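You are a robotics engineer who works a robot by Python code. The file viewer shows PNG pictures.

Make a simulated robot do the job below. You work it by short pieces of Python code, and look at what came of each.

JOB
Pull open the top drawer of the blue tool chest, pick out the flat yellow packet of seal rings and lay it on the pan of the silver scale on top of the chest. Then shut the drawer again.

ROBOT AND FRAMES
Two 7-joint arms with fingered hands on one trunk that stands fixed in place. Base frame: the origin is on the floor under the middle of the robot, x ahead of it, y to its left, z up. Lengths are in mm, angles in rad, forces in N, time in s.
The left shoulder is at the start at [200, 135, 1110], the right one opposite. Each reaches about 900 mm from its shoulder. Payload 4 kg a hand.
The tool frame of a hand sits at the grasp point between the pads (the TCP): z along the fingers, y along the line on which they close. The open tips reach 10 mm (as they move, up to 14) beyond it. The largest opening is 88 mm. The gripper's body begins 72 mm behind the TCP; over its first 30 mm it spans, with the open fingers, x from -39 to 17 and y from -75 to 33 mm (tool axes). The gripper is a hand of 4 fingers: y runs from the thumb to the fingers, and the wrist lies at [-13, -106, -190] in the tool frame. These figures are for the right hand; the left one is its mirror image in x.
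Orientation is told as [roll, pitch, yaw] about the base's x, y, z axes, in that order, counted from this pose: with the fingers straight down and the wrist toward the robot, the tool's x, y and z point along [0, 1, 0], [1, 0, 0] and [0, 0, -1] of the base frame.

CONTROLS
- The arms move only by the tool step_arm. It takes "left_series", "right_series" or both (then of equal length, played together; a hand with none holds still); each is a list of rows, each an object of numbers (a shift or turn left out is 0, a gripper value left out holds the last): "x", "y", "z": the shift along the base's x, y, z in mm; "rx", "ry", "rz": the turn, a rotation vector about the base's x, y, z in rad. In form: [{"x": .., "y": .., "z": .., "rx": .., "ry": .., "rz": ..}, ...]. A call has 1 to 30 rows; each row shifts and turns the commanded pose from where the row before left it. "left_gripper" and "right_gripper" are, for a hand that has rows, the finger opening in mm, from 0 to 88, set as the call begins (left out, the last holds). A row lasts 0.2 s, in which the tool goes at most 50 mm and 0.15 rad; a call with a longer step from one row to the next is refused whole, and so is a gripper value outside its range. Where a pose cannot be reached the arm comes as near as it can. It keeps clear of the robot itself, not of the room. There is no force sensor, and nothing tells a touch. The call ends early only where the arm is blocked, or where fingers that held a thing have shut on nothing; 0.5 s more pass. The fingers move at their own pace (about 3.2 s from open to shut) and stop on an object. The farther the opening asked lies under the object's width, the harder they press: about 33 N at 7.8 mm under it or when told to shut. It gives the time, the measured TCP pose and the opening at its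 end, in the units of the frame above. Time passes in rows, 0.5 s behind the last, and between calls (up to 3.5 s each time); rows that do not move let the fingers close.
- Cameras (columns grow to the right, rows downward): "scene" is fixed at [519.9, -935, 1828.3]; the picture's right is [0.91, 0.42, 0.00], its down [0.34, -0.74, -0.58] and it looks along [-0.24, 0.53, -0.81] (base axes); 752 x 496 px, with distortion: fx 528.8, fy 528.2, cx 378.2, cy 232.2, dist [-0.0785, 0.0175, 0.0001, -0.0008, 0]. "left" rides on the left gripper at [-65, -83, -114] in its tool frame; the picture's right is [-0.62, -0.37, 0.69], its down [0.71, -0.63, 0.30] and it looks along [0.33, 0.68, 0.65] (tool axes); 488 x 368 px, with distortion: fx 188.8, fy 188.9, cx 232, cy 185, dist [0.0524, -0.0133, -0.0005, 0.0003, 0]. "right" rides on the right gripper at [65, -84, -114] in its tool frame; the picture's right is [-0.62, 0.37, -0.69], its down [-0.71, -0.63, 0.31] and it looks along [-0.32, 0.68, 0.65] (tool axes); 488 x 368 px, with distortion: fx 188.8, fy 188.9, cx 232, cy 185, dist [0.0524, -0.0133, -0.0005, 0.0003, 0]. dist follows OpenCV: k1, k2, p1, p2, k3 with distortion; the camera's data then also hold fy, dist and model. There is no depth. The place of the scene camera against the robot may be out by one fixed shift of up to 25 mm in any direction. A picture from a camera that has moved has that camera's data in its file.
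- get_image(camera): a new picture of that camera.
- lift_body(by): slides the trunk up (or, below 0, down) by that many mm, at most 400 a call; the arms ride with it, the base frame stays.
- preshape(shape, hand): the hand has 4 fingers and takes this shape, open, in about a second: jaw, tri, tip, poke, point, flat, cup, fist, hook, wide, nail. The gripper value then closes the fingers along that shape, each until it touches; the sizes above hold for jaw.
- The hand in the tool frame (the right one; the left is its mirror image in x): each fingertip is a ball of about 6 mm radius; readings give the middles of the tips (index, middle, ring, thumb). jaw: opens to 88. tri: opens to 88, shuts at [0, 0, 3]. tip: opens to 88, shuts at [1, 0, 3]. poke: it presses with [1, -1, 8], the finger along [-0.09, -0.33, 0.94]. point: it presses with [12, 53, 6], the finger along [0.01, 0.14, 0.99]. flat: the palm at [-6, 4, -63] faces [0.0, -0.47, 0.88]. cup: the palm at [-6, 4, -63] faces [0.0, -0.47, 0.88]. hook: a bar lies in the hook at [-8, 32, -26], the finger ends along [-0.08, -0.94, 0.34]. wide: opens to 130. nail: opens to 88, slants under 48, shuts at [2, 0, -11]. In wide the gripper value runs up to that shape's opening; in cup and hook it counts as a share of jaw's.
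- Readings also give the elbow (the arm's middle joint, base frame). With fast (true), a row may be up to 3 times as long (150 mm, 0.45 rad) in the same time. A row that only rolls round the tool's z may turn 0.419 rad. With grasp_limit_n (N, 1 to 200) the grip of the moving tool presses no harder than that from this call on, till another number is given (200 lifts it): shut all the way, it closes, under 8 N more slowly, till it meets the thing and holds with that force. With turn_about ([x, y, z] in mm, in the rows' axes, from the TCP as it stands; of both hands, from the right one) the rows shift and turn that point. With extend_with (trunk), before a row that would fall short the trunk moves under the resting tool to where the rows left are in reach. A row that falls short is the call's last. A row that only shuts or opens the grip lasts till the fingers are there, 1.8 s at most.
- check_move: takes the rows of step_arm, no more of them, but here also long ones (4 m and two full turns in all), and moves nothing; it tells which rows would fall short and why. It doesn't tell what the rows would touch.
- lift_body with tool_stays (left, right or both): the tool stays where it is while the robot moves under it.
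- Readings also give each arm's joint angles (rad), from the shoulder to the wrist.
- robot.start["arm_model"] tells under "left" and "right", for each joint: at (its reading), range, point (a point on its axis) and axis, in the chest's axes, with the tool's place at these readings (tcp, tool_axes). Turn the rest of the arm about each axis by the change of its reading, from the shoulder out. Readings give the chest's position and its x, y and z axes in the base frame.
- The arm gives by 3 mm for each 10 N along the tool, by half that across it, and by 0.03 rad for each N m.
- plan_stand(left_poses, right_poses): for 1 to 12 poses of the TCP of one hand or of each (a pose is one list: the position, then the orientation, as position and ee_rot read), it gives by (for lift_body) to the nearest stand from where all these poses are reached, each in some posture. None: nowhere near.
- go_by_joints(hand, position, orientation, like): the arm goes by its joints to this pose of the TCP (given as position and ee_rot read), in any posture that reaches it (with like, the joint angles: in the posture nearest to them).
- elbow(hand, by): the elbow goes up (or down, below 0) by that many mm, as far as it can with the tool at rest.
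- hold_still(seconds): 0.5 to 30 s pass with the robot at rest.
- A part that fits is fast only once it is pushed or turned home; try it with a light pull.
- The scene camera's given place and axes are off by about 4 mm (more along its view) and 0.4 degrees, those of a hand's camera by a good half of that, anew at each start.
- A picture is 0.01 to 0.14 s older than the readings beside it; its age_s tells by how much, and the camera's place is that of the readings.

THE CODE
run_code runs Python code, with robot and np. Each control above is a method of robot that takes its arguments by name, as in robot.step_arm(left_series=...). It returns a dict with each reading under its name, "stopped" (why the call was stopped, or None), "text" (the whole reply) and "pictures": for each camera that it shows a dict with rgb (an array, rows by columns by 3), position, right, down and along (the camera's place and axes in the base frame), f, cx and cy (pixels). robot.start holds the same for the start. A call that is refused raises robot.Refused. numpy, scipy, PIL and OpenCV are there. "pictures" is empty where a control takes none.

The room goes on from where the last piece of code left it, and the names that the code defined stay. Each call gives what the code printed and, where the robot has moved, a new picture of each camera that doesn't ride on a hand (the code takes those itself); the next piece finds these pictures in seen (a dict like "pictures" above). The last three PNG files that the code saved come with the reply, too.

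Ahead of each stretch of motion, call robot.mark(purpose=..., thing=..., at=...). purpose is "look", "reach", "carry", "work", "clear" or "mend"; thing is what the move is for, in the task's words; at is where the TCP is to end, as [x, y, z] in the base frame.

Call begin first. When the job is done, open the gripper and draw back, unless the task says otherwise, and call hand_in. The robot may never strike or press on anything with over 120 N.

Request:
begin()

```text
The code runs in /workdir/runs/start0.
time: 0.0
left_position: [384.4, -74.6, 1246.4]
left_ee_rot: [0.001, -0.001, -0.002]
left_opening: 87.5
left_shape: jaw
left_fingertips: [[-4.5, 49.0, 1.5], [9.2, 50.5, 3.4], [23.5, 49.7, 0.1], [0.6, -49.5, 1.2]]
left_joint angles: [-0.169, -0.576, 0.592, 2.152, -0.141, 0.998, 0.808]
left_elbow: [30.5, 143.1, 1429.5]
right_position: [350.3, -465.2, 1218.0]
right_ee_rot: [0.0, 0.002, -0.003]
right_opening: 87.8
right_shape: jaw
right_fingertips: [[4.7, 48.9, 2.0], [-9.1, 49.7, 2.5], [-23.4, 49.8, 0.2], [-0.1, -49.5, 0.7]]
right_joint angles: [1.063, -0.023, -0.37, 1.902, 0.674, 1.239, -1.653]
right_elbow: [201.8, -165.9, 1470.3]
trunk travel left (down, up): [-565.0, 205.0]
chest position: [200.7, -0.7, 1110.2]
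chest axes: [[1.0, -0.0004, -0.0007], [0.0004, 1.0, 0.0003], [0.0007, -0.0003, 1.0]]
at 0 s; pictures: scene
```

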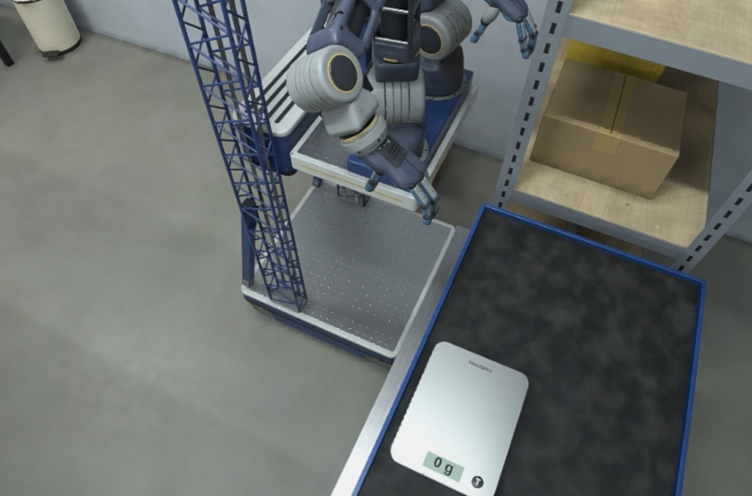

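```python
from PIL import Image
import json
print({k:v for k,v in robot.start.items() if k not in('pictures','text')})
P={}
for c in ['scene','left','right']:
    r=robot.get_image(camera=c)
    p=r['pictures'][c]; P[c]=p
    print(c,{k:v for k,v in p.items() if k!='rgb'})
    im=Image.fromarray(np.asarray(p['rgb'],dtype=np.uint8))
    im.resize((im.width*2,im.height*2),Image.LANCZOS).save(c+'.png')
```

```text
{'stopped': None, 'time': 0.0, 'left_position': [384.4, -74.6, 1246.4], 'left_ee_rot': [0.001, -0.001, -0.002], 'left_opening': 87.5, 'left_shape': 'jaw', 'left_fingertips': [[-4.5, 49.0, 1.5], [9.2, 50.5, 3.4], [23.5, 49.7, 0.1], [0.6, -49.5, 1.2]], 'left_joint angles': [-0.169, -0.576, 0.592, 2.152, -0.141, 0.998, 0.808], 'left_elbow': [30.5, 143.1, 1429.5], 'right_position': [350.3, -465.2, 1218.0], 'right_ee_rot': [0.0, 0.002, -0.003], 'right_opening': 87.8, 'right_shape': 'jaw', 'right_fingertips': [[4.7, 48.9, 2.0], [-9.1, 49.7, 2.5], [-23.4, 49.8, 0.2], [-0.1, -49.5, 0.7]], 'right_joint angles': [1.063, -0.023, -0.37, 1.902, 0.674, 1.239, -1.653], 'right_elbow': [201.8, -165.9, 1470.3], 'trunk travel left (down, up)': [-565.0, 205.0], 'chest position': [200.7, -0.7, 1110.2], 'chest axes': [[1.0, -0.0004, -0.0007], [0.0004, 1.0, 0.0003], [0.0007, -0.0003, 1.0]], 'arm_model': {'left': {'at': [-0.16912, -0.57561, 0.59184, 2.15234, -0.14207, 0.99815, 0.80774], 'range': [[-2.16421, 2.16421], [-1.46608, 2.05949], [-2.56563, 2.56563], [0.03491, 2.56563], [-2.86234, 2.86234], [-2.00713, 2.00713], [-3.00197, 3.00197]], 'point': [[-0.7, 135.3, -149.6], [-0.8, 135.3, 0.4], [-58.9, 145.3, 91.0], [-172.5, 143.8, 319.3], [-96.3, 70.9, 346.0], [75.3, -61.2, 328.1], [117.5, -61.3, 272.2]], 'axis': [[-0.0007, 0.0003, 1.0], [0.1684, 0.9857, -0.0002], [0.5373, -0.0919, -0.8384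], [0.6008, 0.7394, 0.3039], [-0.7898, 0.6079, 0.0824], [0.5772, 0.6909, 0.4353], [-0.6025, 0.0005, 0.7981]], 'slides': [False, False, False, False, False, False, False], 'tcp': [181.4, -73.9, 138.3], 'tool_axes': [[0.0005, 1.0, -0.0003], [1.0, -0.0005, 0.0008], [0.0008, -0.0003, -1.0]]}, 'right': {'at': [1.06308, -0.02199, -0.37018, 1.90258, 0.673, 1.23988, -1.65265], 'range': [[-2.16421, 2.16421], [-1.46608, 2.05949], [-2.56563, 2.56563], [0.03491, 2.56563], [-2.86234, 2.86234], [-2.00713, 2.00713], [-3.00197, 3.00197]], 'point': [[-0.7, -134.7, -149.5], [-0.8, -134.7, 0.5], [-2.0, -132.6, 108.6], [0.1, -164.3, 361.5], [15.0, -271.9, 365.5], [44.0, -476.8, 299.0], [86.1, -476.8, 243.1]], 'axis': [[0.0007, -0.0003, -1.0], [0.8739, 0.4862, 0.0005], [-0.0115, 0.0196, 0.9997], [0.9905, 0.1372, 0.0087], [0.1333, -0.9427, -0.3059], [0.7956, -0.0823, 0.6002], [0.6022, -0.0005, -0.7983]], 'slides': [False, False, False, False, False, False, False], 'tcp': [150.0, -464.3, 109.3], 'tool_axes': [[0.0007, 1.0, -0.0001], [1.0, -0.0007, 0.0005], [0.0005, -0.0001, -1.0]]}}}
scene {'position': array([ 519.9, -935. , 1828.3]), 'right': array([0.9076, 0.4199, 0.    ]), 'down': array([ 0.3414, -0.7379, -0.5822]), 'along': array([-0.2445,  0.5284, -0.813 ]), 'f': 528.8, 'cx': 378.2, 'cy': 232.2, 'fy': 528.2, 'dist': array([-0.0785,  0.0175,  0.0001, -0.0008,  0.    ]), 'model': 'radial', 'age_s': 0.085}
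left {'position': array([ 298.7, -139.9, 1361.9]), 'right': array([-0.3692, -0.6196, -0.6926]), 'down': array([-0.6286,  0.7154, -0.3049]), 'along': array([ 0.6845,  0.3229, -0.6536]), 'f': 188.8, 'cx': 232.0, 'cy': 185.0, 'fy': 188.9, 'dist': array([ 0.0524, -0.0133, -0.0005,  0.0003,  0.    ]), 'model': 'radial', 'age_s': 0.041}
right {'position': array([ 268.8, -399.2, 1331.4]), 'right': array([ 0.3681, -0.6218,  0.6913]), 'down': array([-0.6319, -0.7127, -0.3045]), 'along': array([ 0.6821, -0.3247, -0.6553]), 'f': 188.8, 'cx': 232.0, 'cy': 185.0, 'fy': 188.9, 'dist': array([ 0.0524, -0.0133, -0.0005,  0.0003,  0.    ]), 'model': 'radial', 'age_s': 0.036}
at 0 s; pictures: scene.png, left.png, right.png
```

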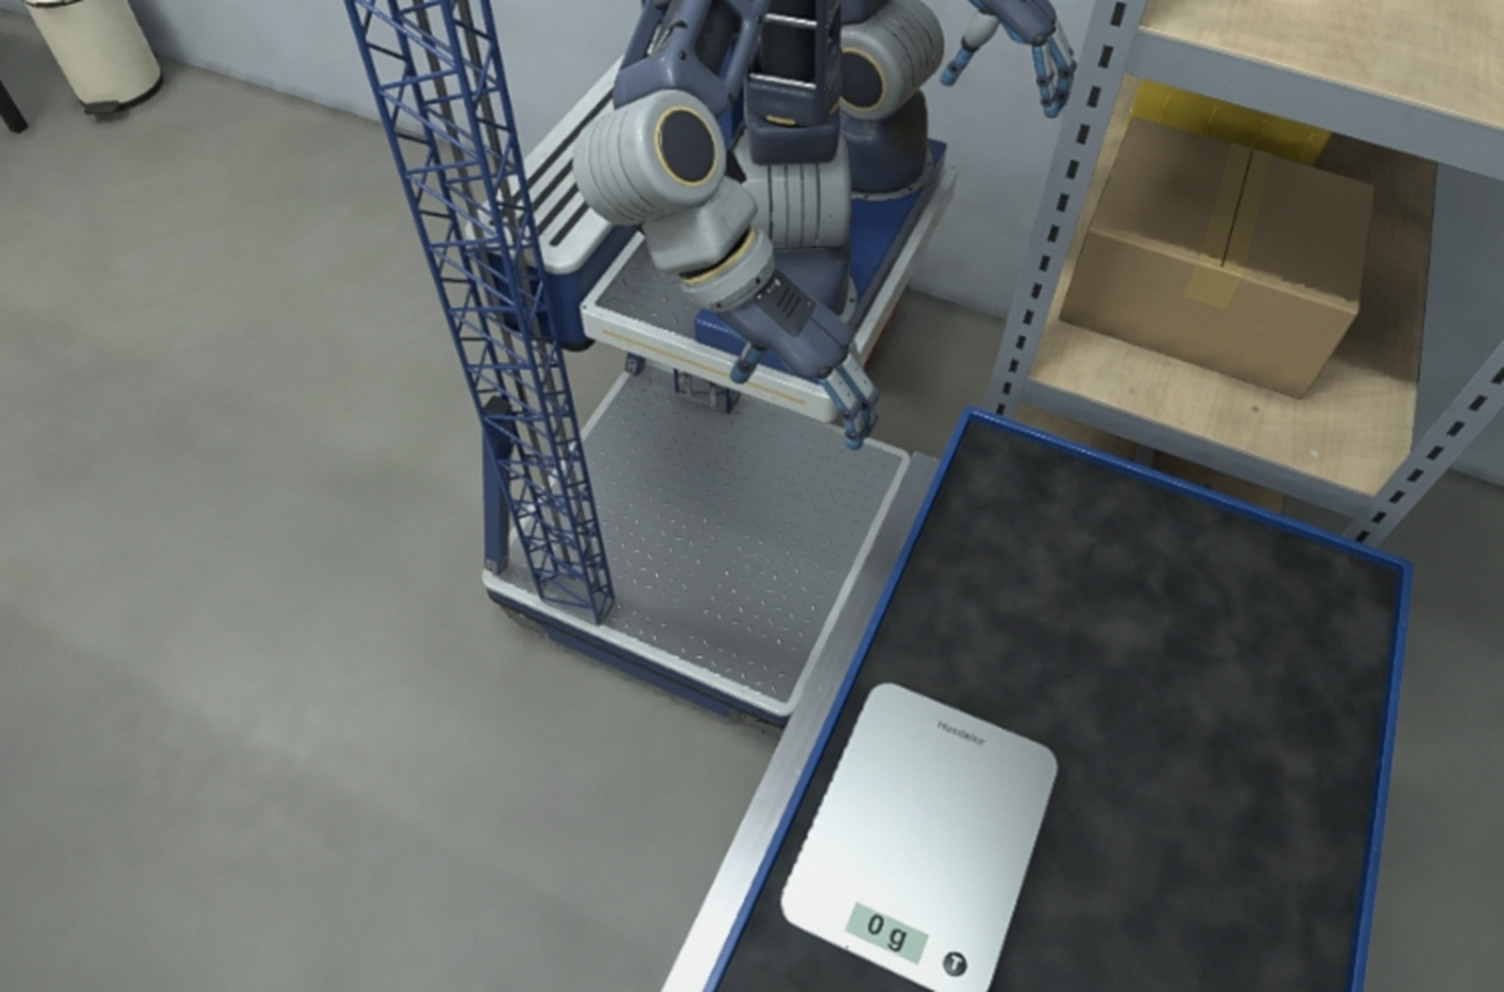

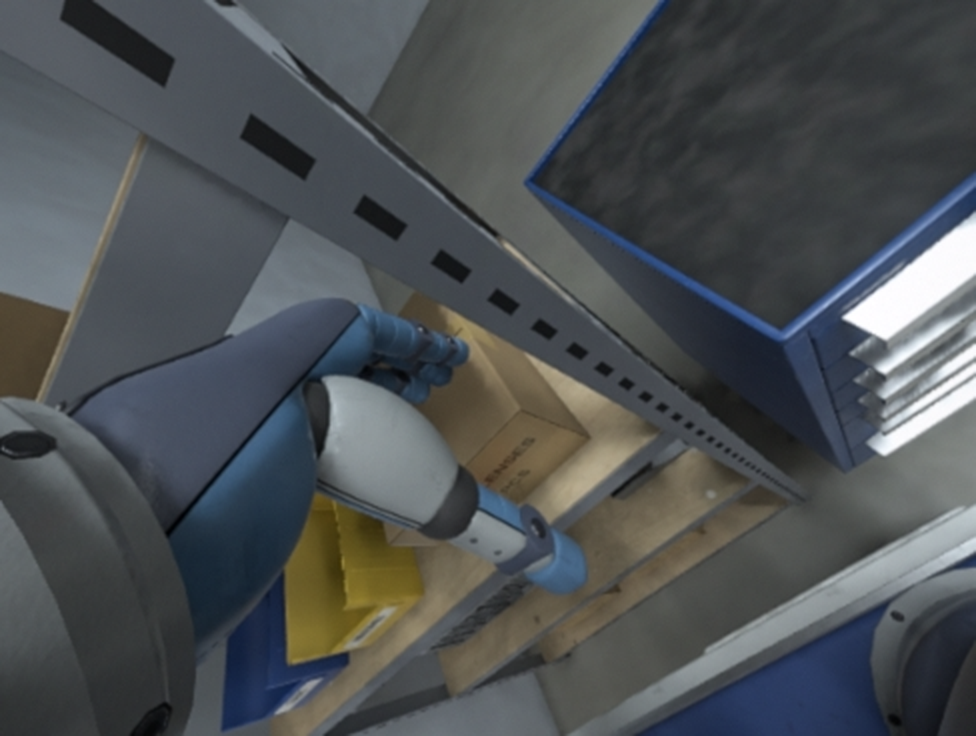

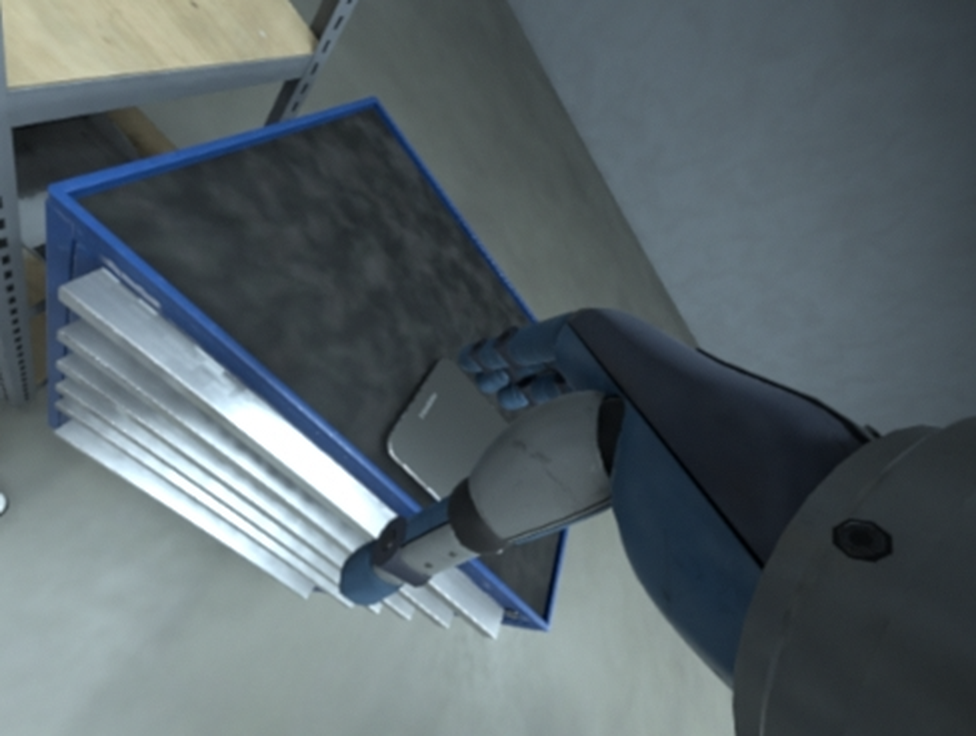

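```python
import cv2
def K(p): return np.array([[p['f'],0,p['cx']],[0,p.get('fy',p['f']),p['cy']],[0,0,1.]])
def Rm(p): return np.array([p['right'],p['down'],p['along']],float)
def ray(p,u,v):
    x=cv2.undistortPointsIter(np.array([[[u,v]]],float),K(p),np.array(p['dist'],float),None,None,(cv2.TERM_CRITERIA_COUNT|cv2.TERM_CRITERIA_EPS,100,1e-9))[0,0]
    d=Rm(p).T@np.array([x[0],x[1],1.]); return np.array(p['position'],float),d/np.linalg.norm(d)
def proj(p,X):
    X=np.atleast_2d(np.array(X,float)); c=(X-np.array(p['position']))@Rm(p).T
    o,_=cv2.projectPoints(c,np.zeros(3),np.zeros(3),K(p),np.array(p['dist'],float)); return o[:,0,:]
def tri(obs):
    A=np.zeros((3,3));b=np.zeros(3);rs=[]
    for p,u,v in obs:
        o,d=ray(p,u,v);M=np.eye(3)-np.outer(d,d);A+=M;b+=M@o;rs.append((o,M))
    X=np.linalg.solve(A,b);return X.round(1),[round(float(np.linalg.norm(M@(X-o))),1) for o,M in rs]
def onz(p,u,v,z):
    o,d=ray(p,u,v);return (o+d*(z-o[2])/d[2]).round(1)
from PIL import ImageDraw
def crop(p,x0,y0,x1,y1,s,name,gamma=1.0,pts=None,step=10):
    a=np.asarray(p['rgb'],dtype=np.uint8)
    if gamma!=1: a=(255*(a/255.)**gamma).astype(np.uint8)
    im=Image.fromarray(a).crop((x0,y0,x1,y1)).resize(((x1-x0)*s,(y1-y0)*s),Image.BICUBIC)
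    d=ImageDraw.Draw(im)
    for x in range((x0//step+1)*step,x1,step):
        X=(x-x0+.5)*s; d.line([X,0,X,6],fill='red'); d.text((X+1,6),str(x),fill='red')
    for y in range((y0//step+1)*step,y1,step):
        Y=(y-y0+.5)*s; d.line([0,Y,6,Y],fill='red'); d.text((8,Y-5),str(y),fill='red')
    if pts is not None:
        for u,v in pts:
            X=(u-x0+.5)*s;Y=(v-y0+.5)*s; d.ellipse([X-2,Y-2,X+2,Y+2],fill='red')
    im.save(name)
crop(P['right'],0,70,100,230,8,'a.png',0.8)
crop(P['left'],370,100,488,245,8,'b.png',0.8)
crop(P['scene'],420,185,520,285,9,'c.png',0.8)
```

```text
at 0 s; pictures: a.png, b.png, c.png
```

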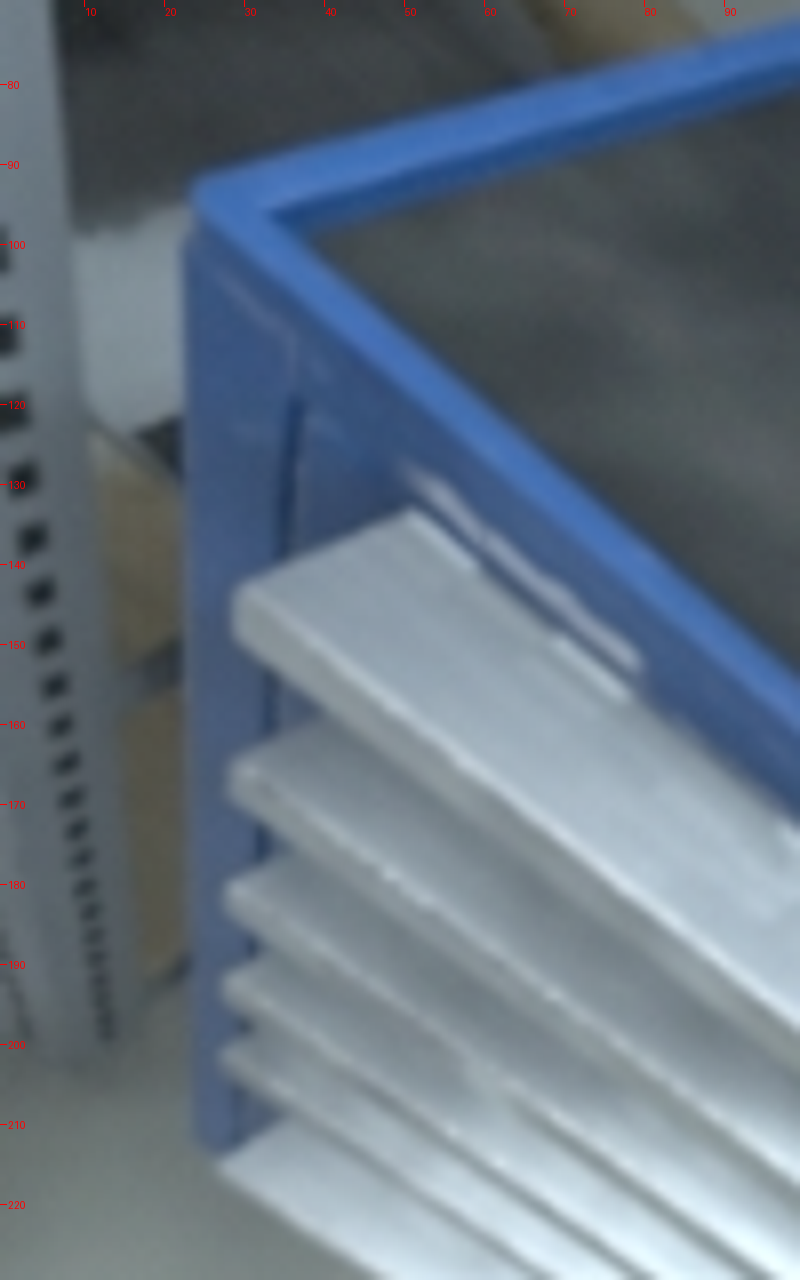

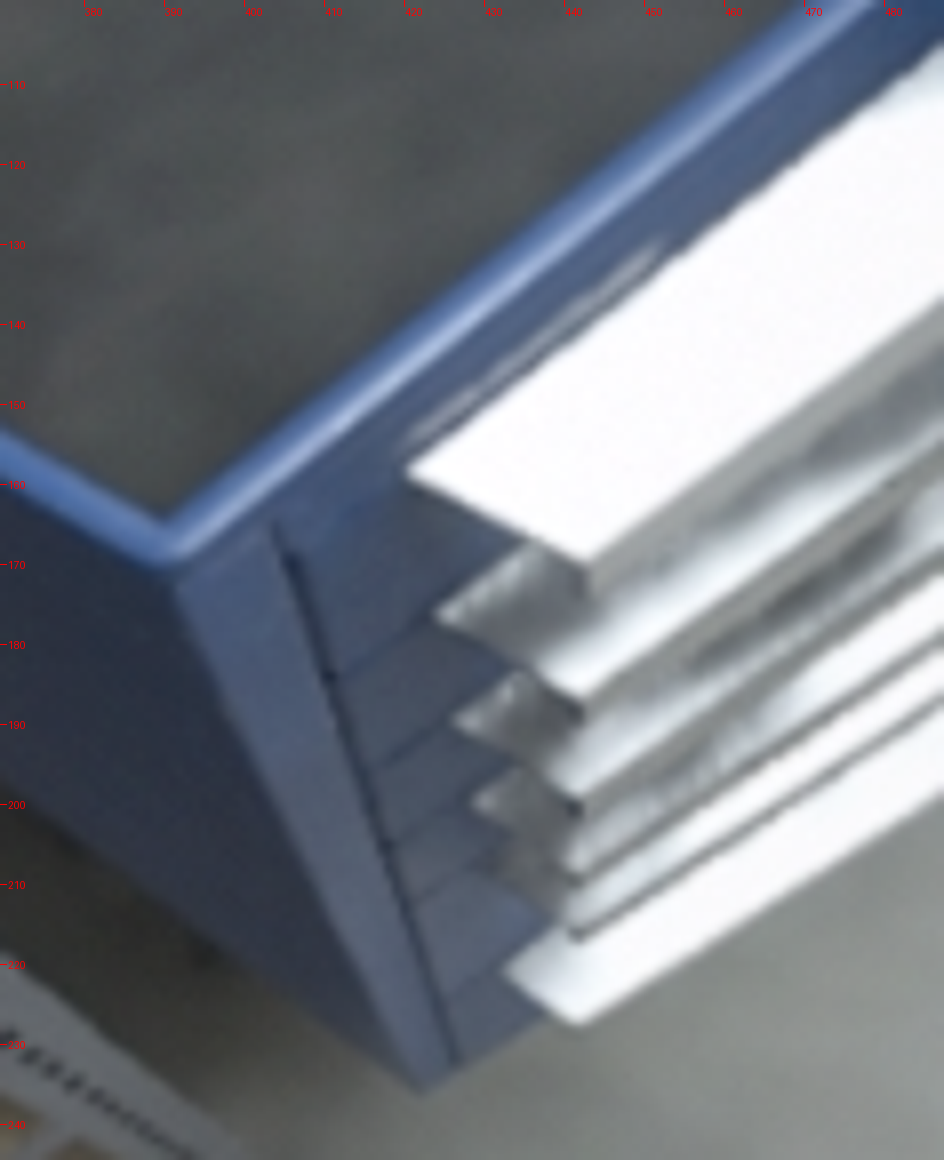

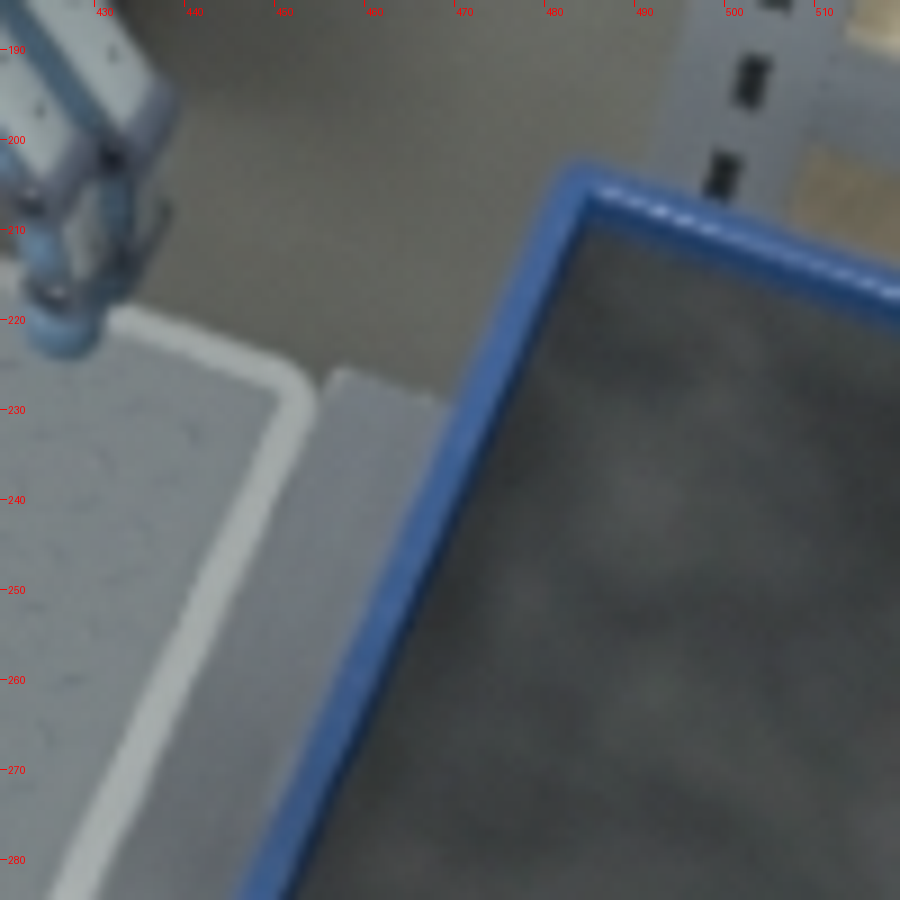

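```python
S,L,R=P['scene'],P['left'],P['right']
print('chest corner FL',tri([(L,390.5,169.3),(R,23.5,92.5)]),tri([(L,390.5,169.3),(R,23.5,92.5),(S,482.7,202.2)]))
print('rail front top',tri([(L,442.5,170),(R,28.8,143.5)]),tri([(L,442.5,170),(R,28.8,143.5),(S,457,225.3)]))
print('rail front bot',tri([(L,442.5,175),(R,28.8,149)]))
print('rail back top',tri([(L,420,158.3),(R,51,133)]))
print('rail2 front top',tri([(L,442,186.5),(R,28.3,165)]))
print('rail3 front top',tri([(L,442,199),(R,27.7,180.3)]))
print('rail4 front top',tri([(L,441.8,208.5),(R,27.3,191.7)]))
print('rail6 front top',tri([(L,441.8,227.5),(R,26.5,215)]))
print('chest BL',tri([(L,263,91),(R,187,49)]),tri([(L,263,91),(R,187,49),(S,706.5,281)]))
crop(P['right'],180,150,300,330,7,'a.png',0.8)
crop(P['scene'],320,320,560,496,5,'b.png',0.8)
crop(P['right'],160,30,220,80,10,'c.png',0.8)
```

```text
chest corner FL (array([ 433.5, -214.8,  987. ]), [1.5, 1.5]) (array([ 432.8, -217. ,  981.3]), [4.1, 4.6, 7.5])
rail front top (array([ 400.2, -259.8,  942.4]), [1.8, 1.8]) (array([ 399. , -262.3,  935.6]), [4.5, 4.8, 7.6])
rail front bot (array([ 400.1, -259.5,  921.5]), [1.3, 1.3])
rail back top (array([ 432.5, -259.6,  945.6]), [1.8, 1.8])
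rail2 front top (array([ 400.3, -260.1,  855.3]), [2.2, 2.2])
rail3 front top (array([ 400. , -259.8,  768.4]), [1.9, 1.9])
rail4 front top (array([ 400. , -259.4,  681.7]), [1.6, 1.6])
rail6 front top (array([ 399.7, -259. ,  407.6]), [1.0, 1.0])
chest BL (array([ 860.8, -217.2,  989.7]), [1.0, 1.0]) (array([ 882.4, -216.9,  975.8]), [3.5, 6.4, 3.5])
at 0 s; pictures: a.png, b.png, c.png
```

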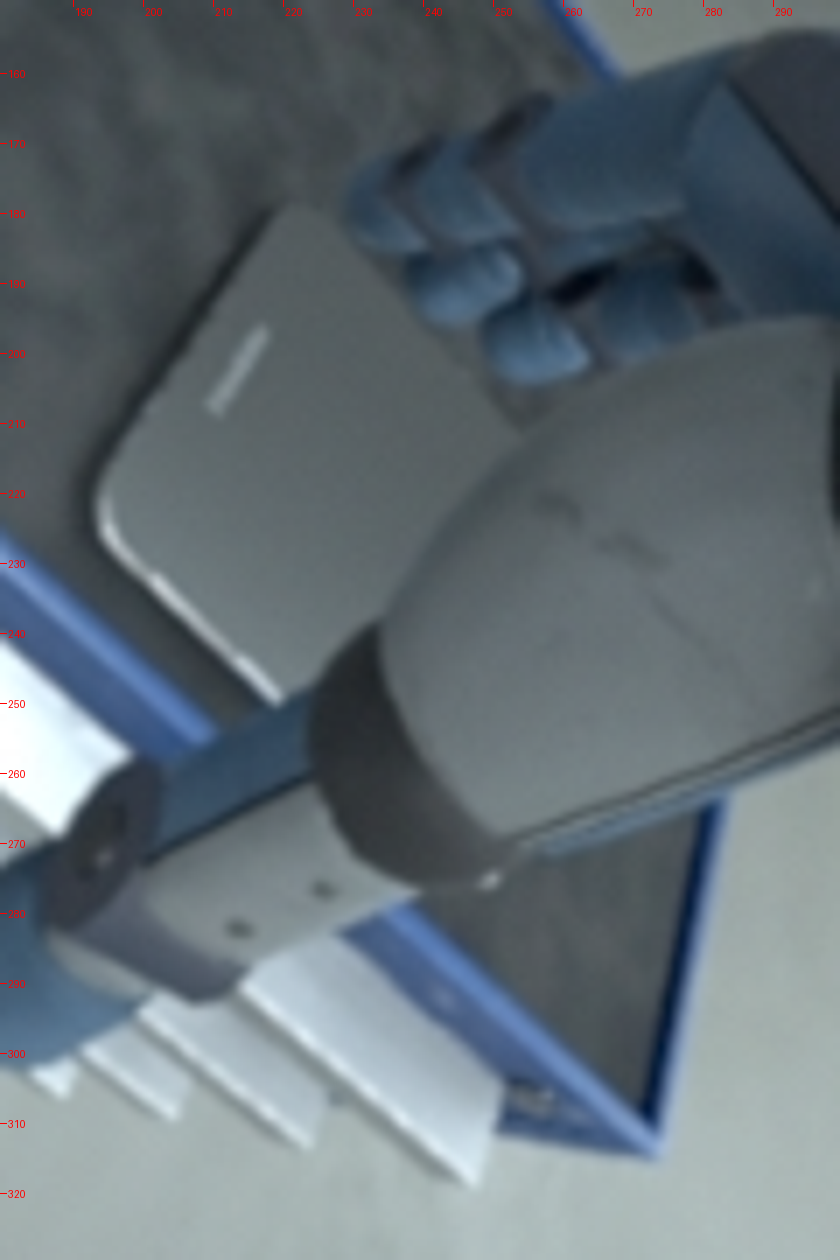

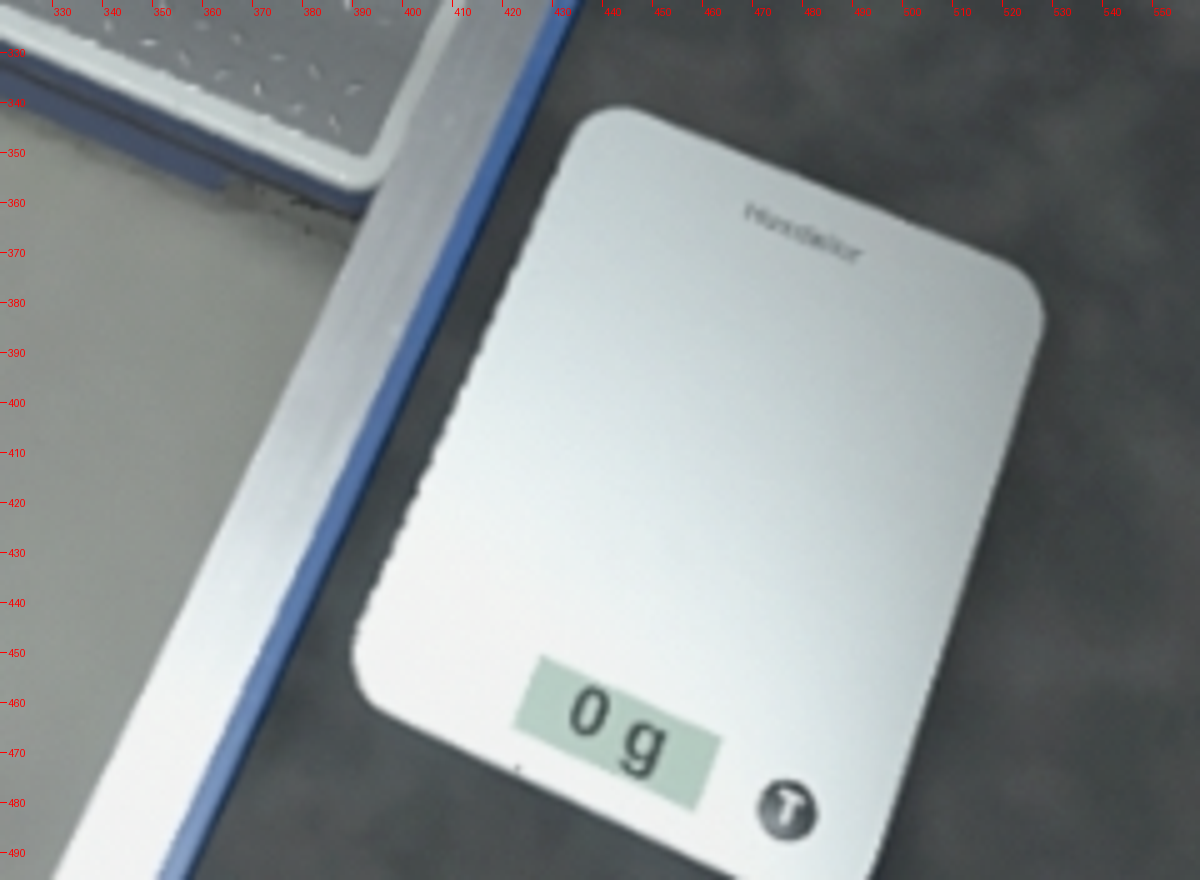

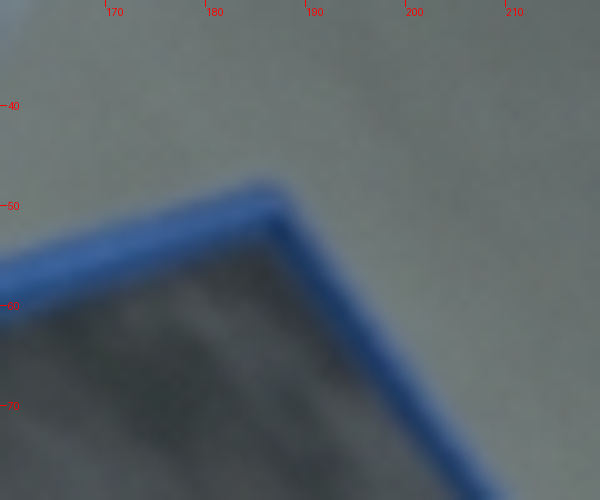

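```python
print('rail right end',onz(R,247,319,943),onz(R,251.5,304.5,943))
print('chest FR',onz(R,274,315,987))
print('logo',tri([(R,213.5,202.5),(S,480,366)]))
for z in (985,995,1005):
  print(z,'scale R',onz(R,192.5,225,z),onz(R,221.5,177,z),onz(R,213.5,202.5,z))
  print(z,'scale S',onz(S,437,337,z),onz(S,532,375,z),onz(S,386.5,457.5,z),onz(S,490,505,z),onz(S,480,366,z))
print('S chest',onz(S,482.7,202.2,987),onz(S,706.5,281,987),onz(S,351,495,987),onz(S,457,225.3,943),onz(S,330,495,943))
for z in (900,920,940,960):
  print(z,'platform',onz(S,292,153,z),onz(S,415,197,z),onz(S,478,86,z))
for z in (200,300,400):
  print(z,'base',onz(S,243,288,z),onz(S,393,357,z),onz(S,454,227,z),onz(S,300,310,z))
print(proj(S,[[350.3+49,-465.2+4.7,1216],[350.3-49.5,-465.2,1217],[384.4+49,-74.6-4.5,1245],[384.4-49.5,-74,1245]]))
crop(S,350,150,450,235,8,'a.png',0.8,proj(S,[[350.3+49,-465.2+4.7,1216],[350.3+49.7,-465.2-9,1215.5],[350.3+49.8,-465.2-23.4,1218],[350.3-49.5,-465.2,1217]]))
crop(S,455,0,555,70,8,'b.png',0.8,proj(S,[[384.4+49,-74.6-4.5,1245],[384.4+50.5,-74.6+9.2,1243],[384.4+49.7,-74.6+23.5,1246],[384.4-49.5,-74,1245]]))
crop(S,160,0,500,380,3,'c.png',0.8,step=20)
```

```text
rail right end [ 398.6 -813.8  943. ] [ 432.6 -815.8  943. ]
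chest FR [ 432.1 -855.1  987. ]
logo (array([ 540.7, -557.6,  976.9]), [5.6, 5.6])
985 scale R [ 458.2 -537.8  985. ] [ 619.  -531.5  985. ] [ 539.7 -551.3  985. ]
985 scale S [ 451.7 -546.2  985. ] [ 620.9 -544.7  985. ] [ 454.8 -764.   985. ] [ 620.  -762.7  985. ] [ 536.5 -565.4  985. ]
995 scale R [ 452.7 -533.8  995. ] [ 608.9 -527.6  995. ] [ 531.9 -546.9  995. ]
995 scale S [ 452.5 -550.8  995. ] [ 619.7 -549.3  995. ] [ 455.6 -766.   995. ] [ 618.8 -764.8  995. ] [ 536.3 -569.8  995. ]
1005 scale R [ 447.2 -529.8 1005. ] [ 598.8 -523.8 1005. ] [ 524.1 -542.5 1005. ]
1005 scale S [ 453.3 -555.4 1005. ] [ 618.5 -553.9 1005. ] [ 456.3 -768.  1005. ] [ 617.6 -766.8 1005. ] [ 536.1 -574.2 1005. ]
S chest [ 429.4 -229.7  987. ] [ 878.1 -230.5  987. ] [ 429.8 -834.6  987. ] [ 395.2 -274.6  943. ] [ 395.7 -843.1  943. ]
900 platform [ -48.7 -204.6  900. ] [ 275.2 -207.3  900. ] [281.6 227.6 900. ]
920 platform [ -36.5 -220.3  920. ] [ 280.5 -223.   920. ] [286.8 202.6 920. ]
940 platform [ -24.2 -236.   940. ] [ 285.8 -238.7  940. ] [291.9 177.5 940. ]
960 platform [ -12.  -251.8  960. ] [ 291.  -254.3  960. ] [297.  152.5 960. ]
200 base [-301.9 -298.3  200. ] [ 283.8 -310.   200. ] [282.9 267.2 200. ] [ -75.4 -288.2  200. ]
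300 base [-251.4 -337.4  300. ] [ 298.3 -348.4  300. ] [297.4 193.3 300. ] [ -38.8 -327.9  300. ]
400 base [-200.9 -376.5  400. ] [ 312.8 -386.7  400. ] [312.  119.5 400. ] [  -2.3 -367.7  400. ]
[[439.1343581  208.59047968]
 [377.14770218 188.86795108]
 [532.38543173  55.83134796]
 [481.77607987  40.30932311]]
at 0 s; pictures: a.png, b.png, c.png
```

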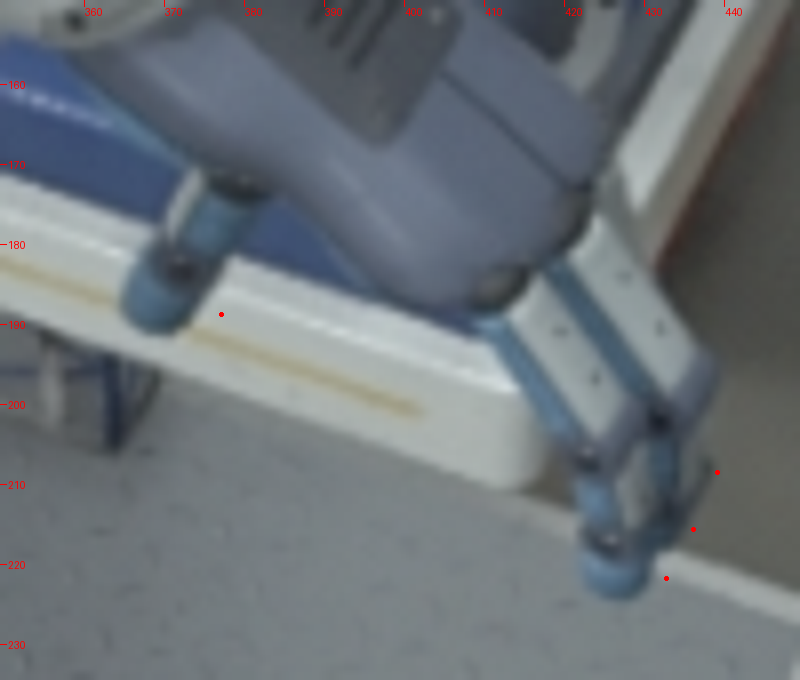

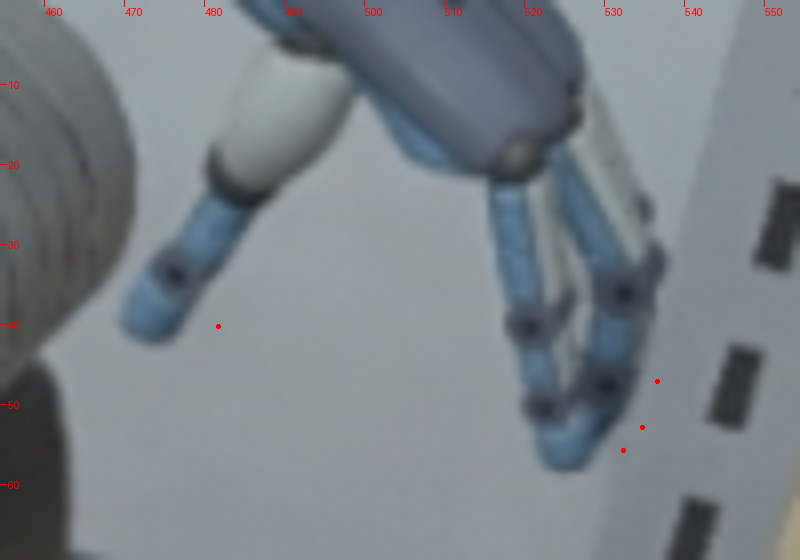

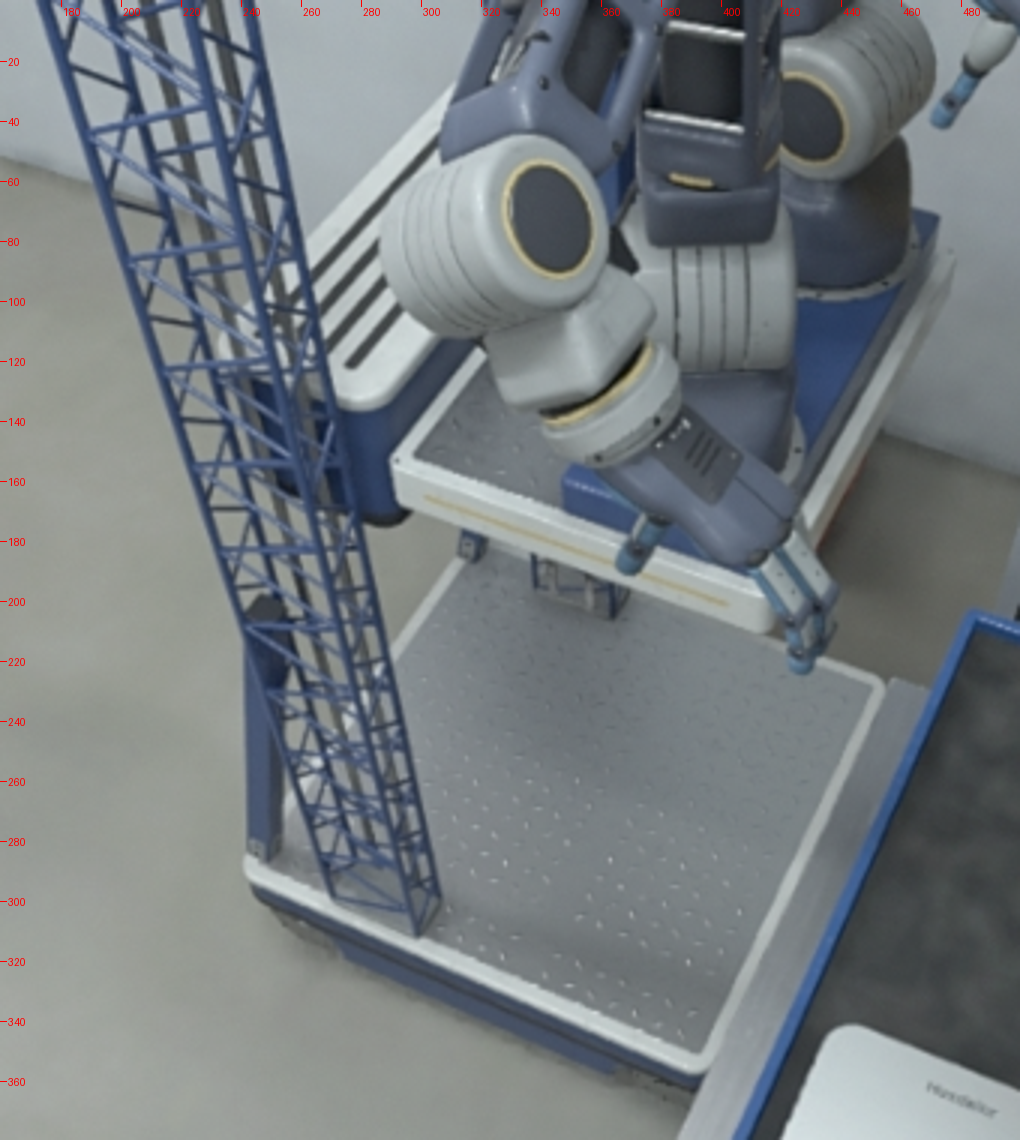

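```python
from scipy.optimize import least_squares
from scipy.spatial.transform import Rotation as Rot
def adj(p,d):
    q=dict(p); Q=Rot.from_rotvec(d[3:6]).as_matrix()
    q['position']=np.array(p['position'])+d[:3]
    for k in('right','down','along'): q[k]=Q@np.array(p[k])
    return q
known=[((369.3,186.5),(300.8,-465.2,1217.3)),((426.3,220),(400.1,-488.7,1217.8)),((473.5,38.7),(334.9,-74,1245.2)),((525,54.7),(433.4,-79.1,1244.9))]
def res(x):
    s,l,r=adj(S,x[:6]),adj(L,x[6:12]),adj(R,x[12:18])
    xf,yl,zt,xb,xr,yrl,zr,yaw,lx,ly,lz=x[18:]
    Q=Rot.from_rotvec([0,0,yaw]).as_matrix(); o=np.array([xf,yl,0])
    T=lambda X:o+Q@(np.array(X)-o)
    e=[]
    for uv,X in known: e+=list((proj(s,X)[0]-uv)/0.8)
    for X,obs in [(T([xf,yl,zt]),[(l,390.5,169.3),(r,23.5,92.5),(s,482.7,202.2)]),
                  (T([xb,yl,zt]),[(l,262.5,91),(r,187.3,47),(s,706.5,281)]),
                  (T([xr,yrl,zr]),[(l,442.5,170),(r,28.8,143.5),(s,457,225.3)]),
                  (T([xf,yrl,zr]),[(l,420,158.3),(r,51,133)]),
                  ([lx,ly,lz],[(r,213.5,202.5),(s,480,366)])]:
        for c,u,v in obs: e+=list((proj(c,X)[0]-[u,v])/0.6)
    for c,u,v,z,xx in[(r,247,319,zr,xr),(r,251.5,304.5,zr,xf),(r,274,315,zt,xf),(s,351,495,zt,xf),(s,330,495,zr,xr)]:
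        oo,d=ray(c,u,v);X=oo+d*(z-oo[2])/d[2]; e.append(((o+Q.T@(X-o))[0]-xx)/1.5)
    e+=list(x[:3]/15)+list(x[3:6]/0.005)+list(x[6:9]/2)+list(x[9:12]/0.003)+list(x[12:15]/2)+list(x[15:18]/0.003)
    return np.array(e)
x0=np.r_[np.zeros(18),433,-215,987,870,400,-260,943,0,540,-555,990]
f=least_squares(res,x0,x_scale=np.r_[[1,1,1,.001,.001,.001]*3,[1]*7,.001,1,1,1])
np.set_printoptions(suppress=True,precision=4,linewidth=160)
print(f.x[:18].reshape(3,6),f.x[18:],f.fun.round(1))
print(np.sqrt(np.diag(np.linalg.inv(f.jac.T@f.jac)))[18:])
dS=f.x[:6];S2=adj(S,dS)
for z in (985,995):
  print(z,'scale S',onz(S2,437,337,z),onz(S2,532,375,z),onz(S2,386.5,457.5,z),onz(S2,490,505,z),onz(S2,480,366,z))
for z in (900,920,940,960):
  print(z,'platform',onz(S2,292,153,z),onz(S2,415,197,z),onz(S2,478,86,z))
for z in (150,200,250):
  print(z,'base',onz(S2,243,288,z),onz(S2,393,357,z),onz(S2,454,227,z),onz(S2,300,310,z),onz(S2,306,299,z))
```

```text
[[ 7.5359  0.0437 -5.4268  0.0051 -0.0017 -0.0047]
 [-0.3932  2.6122  0.5723  0.0024 -0.0013  0.0016]
 [ 2.2011 -3.5851 -1.1391 -0.0039 -0.     -0.0055]] [ 440.4816 -214.3271  972.7254  895.802   405.8697 -260.6986  928.379    -0.003   546.9729 -560.035   978.1769] [ 0.2  0.5 -1.5 -0.1  1.7  0.3  0.5 -0.2  0.1  0.1 -0.5  0.3  0.1 -0.1 -0.9 -0.3  0.8  1.5 -0.1 -0.9  0.3  0.1 -0.2 -0.8 -0.1  0.2 -0.4  0.4  0.9  0.4  0.1
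 -0.7 -0.4  0.2 -0.3  0.1  0.2 -0.3 -0.1  0.5  0.  -0.4  1.  -0.3 -0.9 -0.2  1.3  0.3  0.8 -0.4  0.5  1.1 -1.8 -0.6 -1.3 -0.  -1.8]
[1.1615 1.7642 2.5826 3.217  1.1622 1.6383 2.8978 0.0022 1.7266 1.8434 3.0237]
985 scale S [ 462.8 -543.2  985. ] [ 631.3 -542.3  985. ] [ 464.9 -760.3  985. ] [ 629.2 -759.8  985. ] [ 547.1 -562.7  985. ]
995 scale S [ 463.6 -547.9  995. ] [ 630.1 -547.   995. ] [ 465.7 -762.4  995. ] [ 628.  -761.9  995. ] [ 546.9 -567.1  995. ]
900 platform [ -34.5 -199.3  900. ] [ 288.3 -203.1  900. ] [296.2 233.7 900. ]
920 platform [ -22.4 -215.2  920. ] [ 293.5 -218.9  920. ] [301.2 208.4 920. ]
940 platform [ -10.2 -231.1  940. ] [ 298.7 -234.8  940. ] [306.2 183.  940. ]
960 platform [   2.  -247.1  960. ] [ 303.9 -250.6  960. ] [311.2 157.7 960. ]
150 base [-311.8 -267.6  150. ] [ 290.4 -282.   150. ] [291.8 314.2 150. ] [ -79.  -258.1  150. ] [ -81.1 -210.5  150. ]
200 base [-286.7 -287.5  200. ] [ 297.4 -301.5  200. ] [298.8 276.9 200. ] [ -60.9 -278.4  200. ] [ -63.  -232.2  200. ]
250 base [-261.7 -307.5  250. ] [ 304.5 -321.1  250. ] [305.8 239.5 250. ] [ -42.7 -298.6  250. ] [ -44.8 -253.8  250. ]
at 0 s; pictures: none, as the robot has not moved
```

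```python
R0=np.array([[0,1,0],[1,0,0],[0,0,-1.]]).T
def rot_of(e): return Rot.from_euler('xyz',e).as_matrix()@R0
def eul_of(M): return Rot.from_matrix(M@R0.T).as_euler('xyz')
cmd={'p':np.array(robot.start['right_position'],float),'R':rot_of(robot.start['right_ee_rot'])}
def rows_of(poses,p=None,M=None):
    p=cmd['p'] if p is None else p; M=cmd['R'] if M is None else M; out=[]
    for q,N in poses:
        d=np.array(q)-p; w=Rot.from_matrix(N@M.T).as_rotvec()
        out.append(dict(x=float(d[0]),y=float(d[1]),z=float(d[2]),rx=float(w[0]),ry=float(w[1]),rz=float(w[2]))); p,M=np.array(q,float),N
    return out
def ease(n,k=2):
    w=np.array([min(1,(i+1)/(k+1),(n-i)/(k+1)) for i in range(n)]); return np.cumsum(w)/w.sum()
def lim(rows): return max(np.linalg.norm([r['x'],r['y'],r['z']]) for r in rows),max(np.linalg.norm([r['rx'],r['ry'],r['rz']]) for r in rows),len(rows)
def show(r):
    for k in ('stopped','time','right_position','right_ee_rot','right_opening','right_fingertips','right_joint angles','right_elbow','chest position','left_position'):
        print(k,r.get(k))
def go(poses,**kw):
    global last
    rows=rows_of(poses); last=robot.step_arm(right_series=rows,**kw)
    if last['stopped'] is None: cmd['p'],cmd['R']=np.array(poses[-1][0],float),poses[-1][1]
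    else: cmd['p'],cmd['R']=np.array(last['right_position']),rot_of(last['right_ee_rot']); print(last['text'])
    show(last); return last
Rup=np.array([[0,-1,0],[0,0,-1],[1,0,0.]]).T
ax=np.array([1,0,-1])/2**.5
p0=cmd['p'].copy(); p1=np.array([360,-545,925.])
poses=[]
for s in ease(24):
    poses.append((p0+(p1-p0)*s+np.array([-25,0,0])*np.sin(np.pi*s**1.6),Rot.from_rotvec(ax*np.pi*s).as_matrix()@R0))
print(np.abs(poses[-1][1]-Rup).max(),lim(rows_of(poses)))
box=np.array([[x,y,z] for x in(-39,20) for y in(-57,62) for z in(-109,12)]+[[85,-100,-114]])
for q,N in poses[::3]+poses[-1:]:
    W=q+box@N.T; print(q.round(),W[:,0].max().round(),W[:,2].min().round())
ext=poses+[(np.array([x,-545,922.]),Rup) for x in (420,330,240,150,80)]
c=robot.check_move(right_series=rows_of(ext)); print(c['text'])
```

```text
2.220446049250313e-16 (np.float64(14.896538931505354), np.float64(0.14279966607226371), 24)
[ 350. -466. 1214.] 413.0 1200.0
[ 348. -476. 1178.] 414.0 1152.0
[ 343. -487. 1138.] 407.0 1097.0
[ 337. -498. 1098.] 395.0 1042.0
[ 332. -509. 1058.] 380.0 990.0
[ 332. -520. 1018.] 368.0 945.0
[ 339. -530.  978.] 363.0 905.0
[ 354. -541.  938.] 368.0 873.0
[ 360. -545.  925.] 372.0 863.0
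every row is in reach
right fingertips at the last pose, as now bent (base frame): [[83.0, -549.0, 874.0], [84.0, -535.0, 873.0], [81.0, -521.0, 873.0], [82.0, -544.0, 973.0]]
at 0 s; pictures: scene
```

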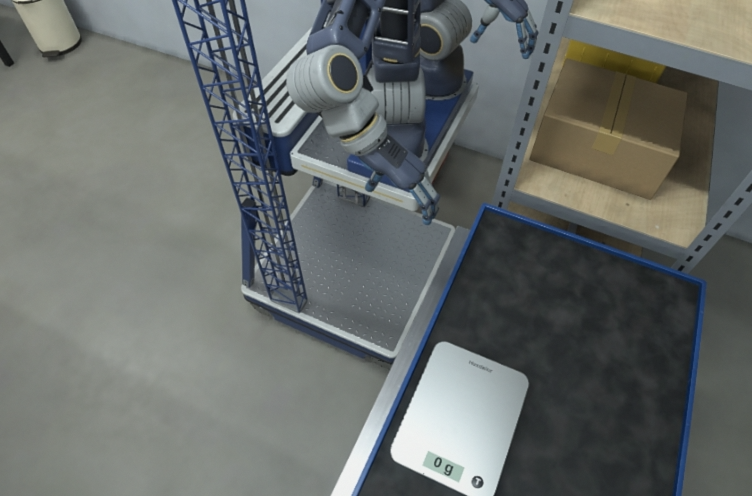

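```python
robot.mark(purpose='reach',thing='top drawer of the blue tool chest',at=[360,-545,925])
r=go(poses,right_gripper=50)
def pic(c,name=None,s=2,g=0.8):
    p=robot.get_image(camera=c)['pictures'][c]
    if name: crop(p,0,0,p['rgb'].shape[1],p['rgb'].shape[0],s,name,g,step=20 if s>2 else 40)
    return p
R1=pic('right','a.png',3); S1=pic('scene','b.png',2); L1=pic('left','c.png',2)
```

```text
stopped None
time 5.8
right_position [361.8, -543.5, 926.7]
right_ee_rot [0.403, 1.564, -2.743]
right_opening 50.9
right_fingertips [[4.7, 31.6, 4.3], [-9.0, 30.6, 3.4], [-23.5, 31.8, -0.5], [-0.5, -31.0, 3.4]]
right_joint angles [1.257, 0.866, -0.468, 2.101, 1.503, 1.278, 0.239]
right_elbow [276.5, -420.5, 1318.0]
chest position [200.7, -0.9, 1110.2]
left_position [384.5, -74.4, 1246.3]
at 6 s; pictures: scene, a.png, b.png, c.png
```

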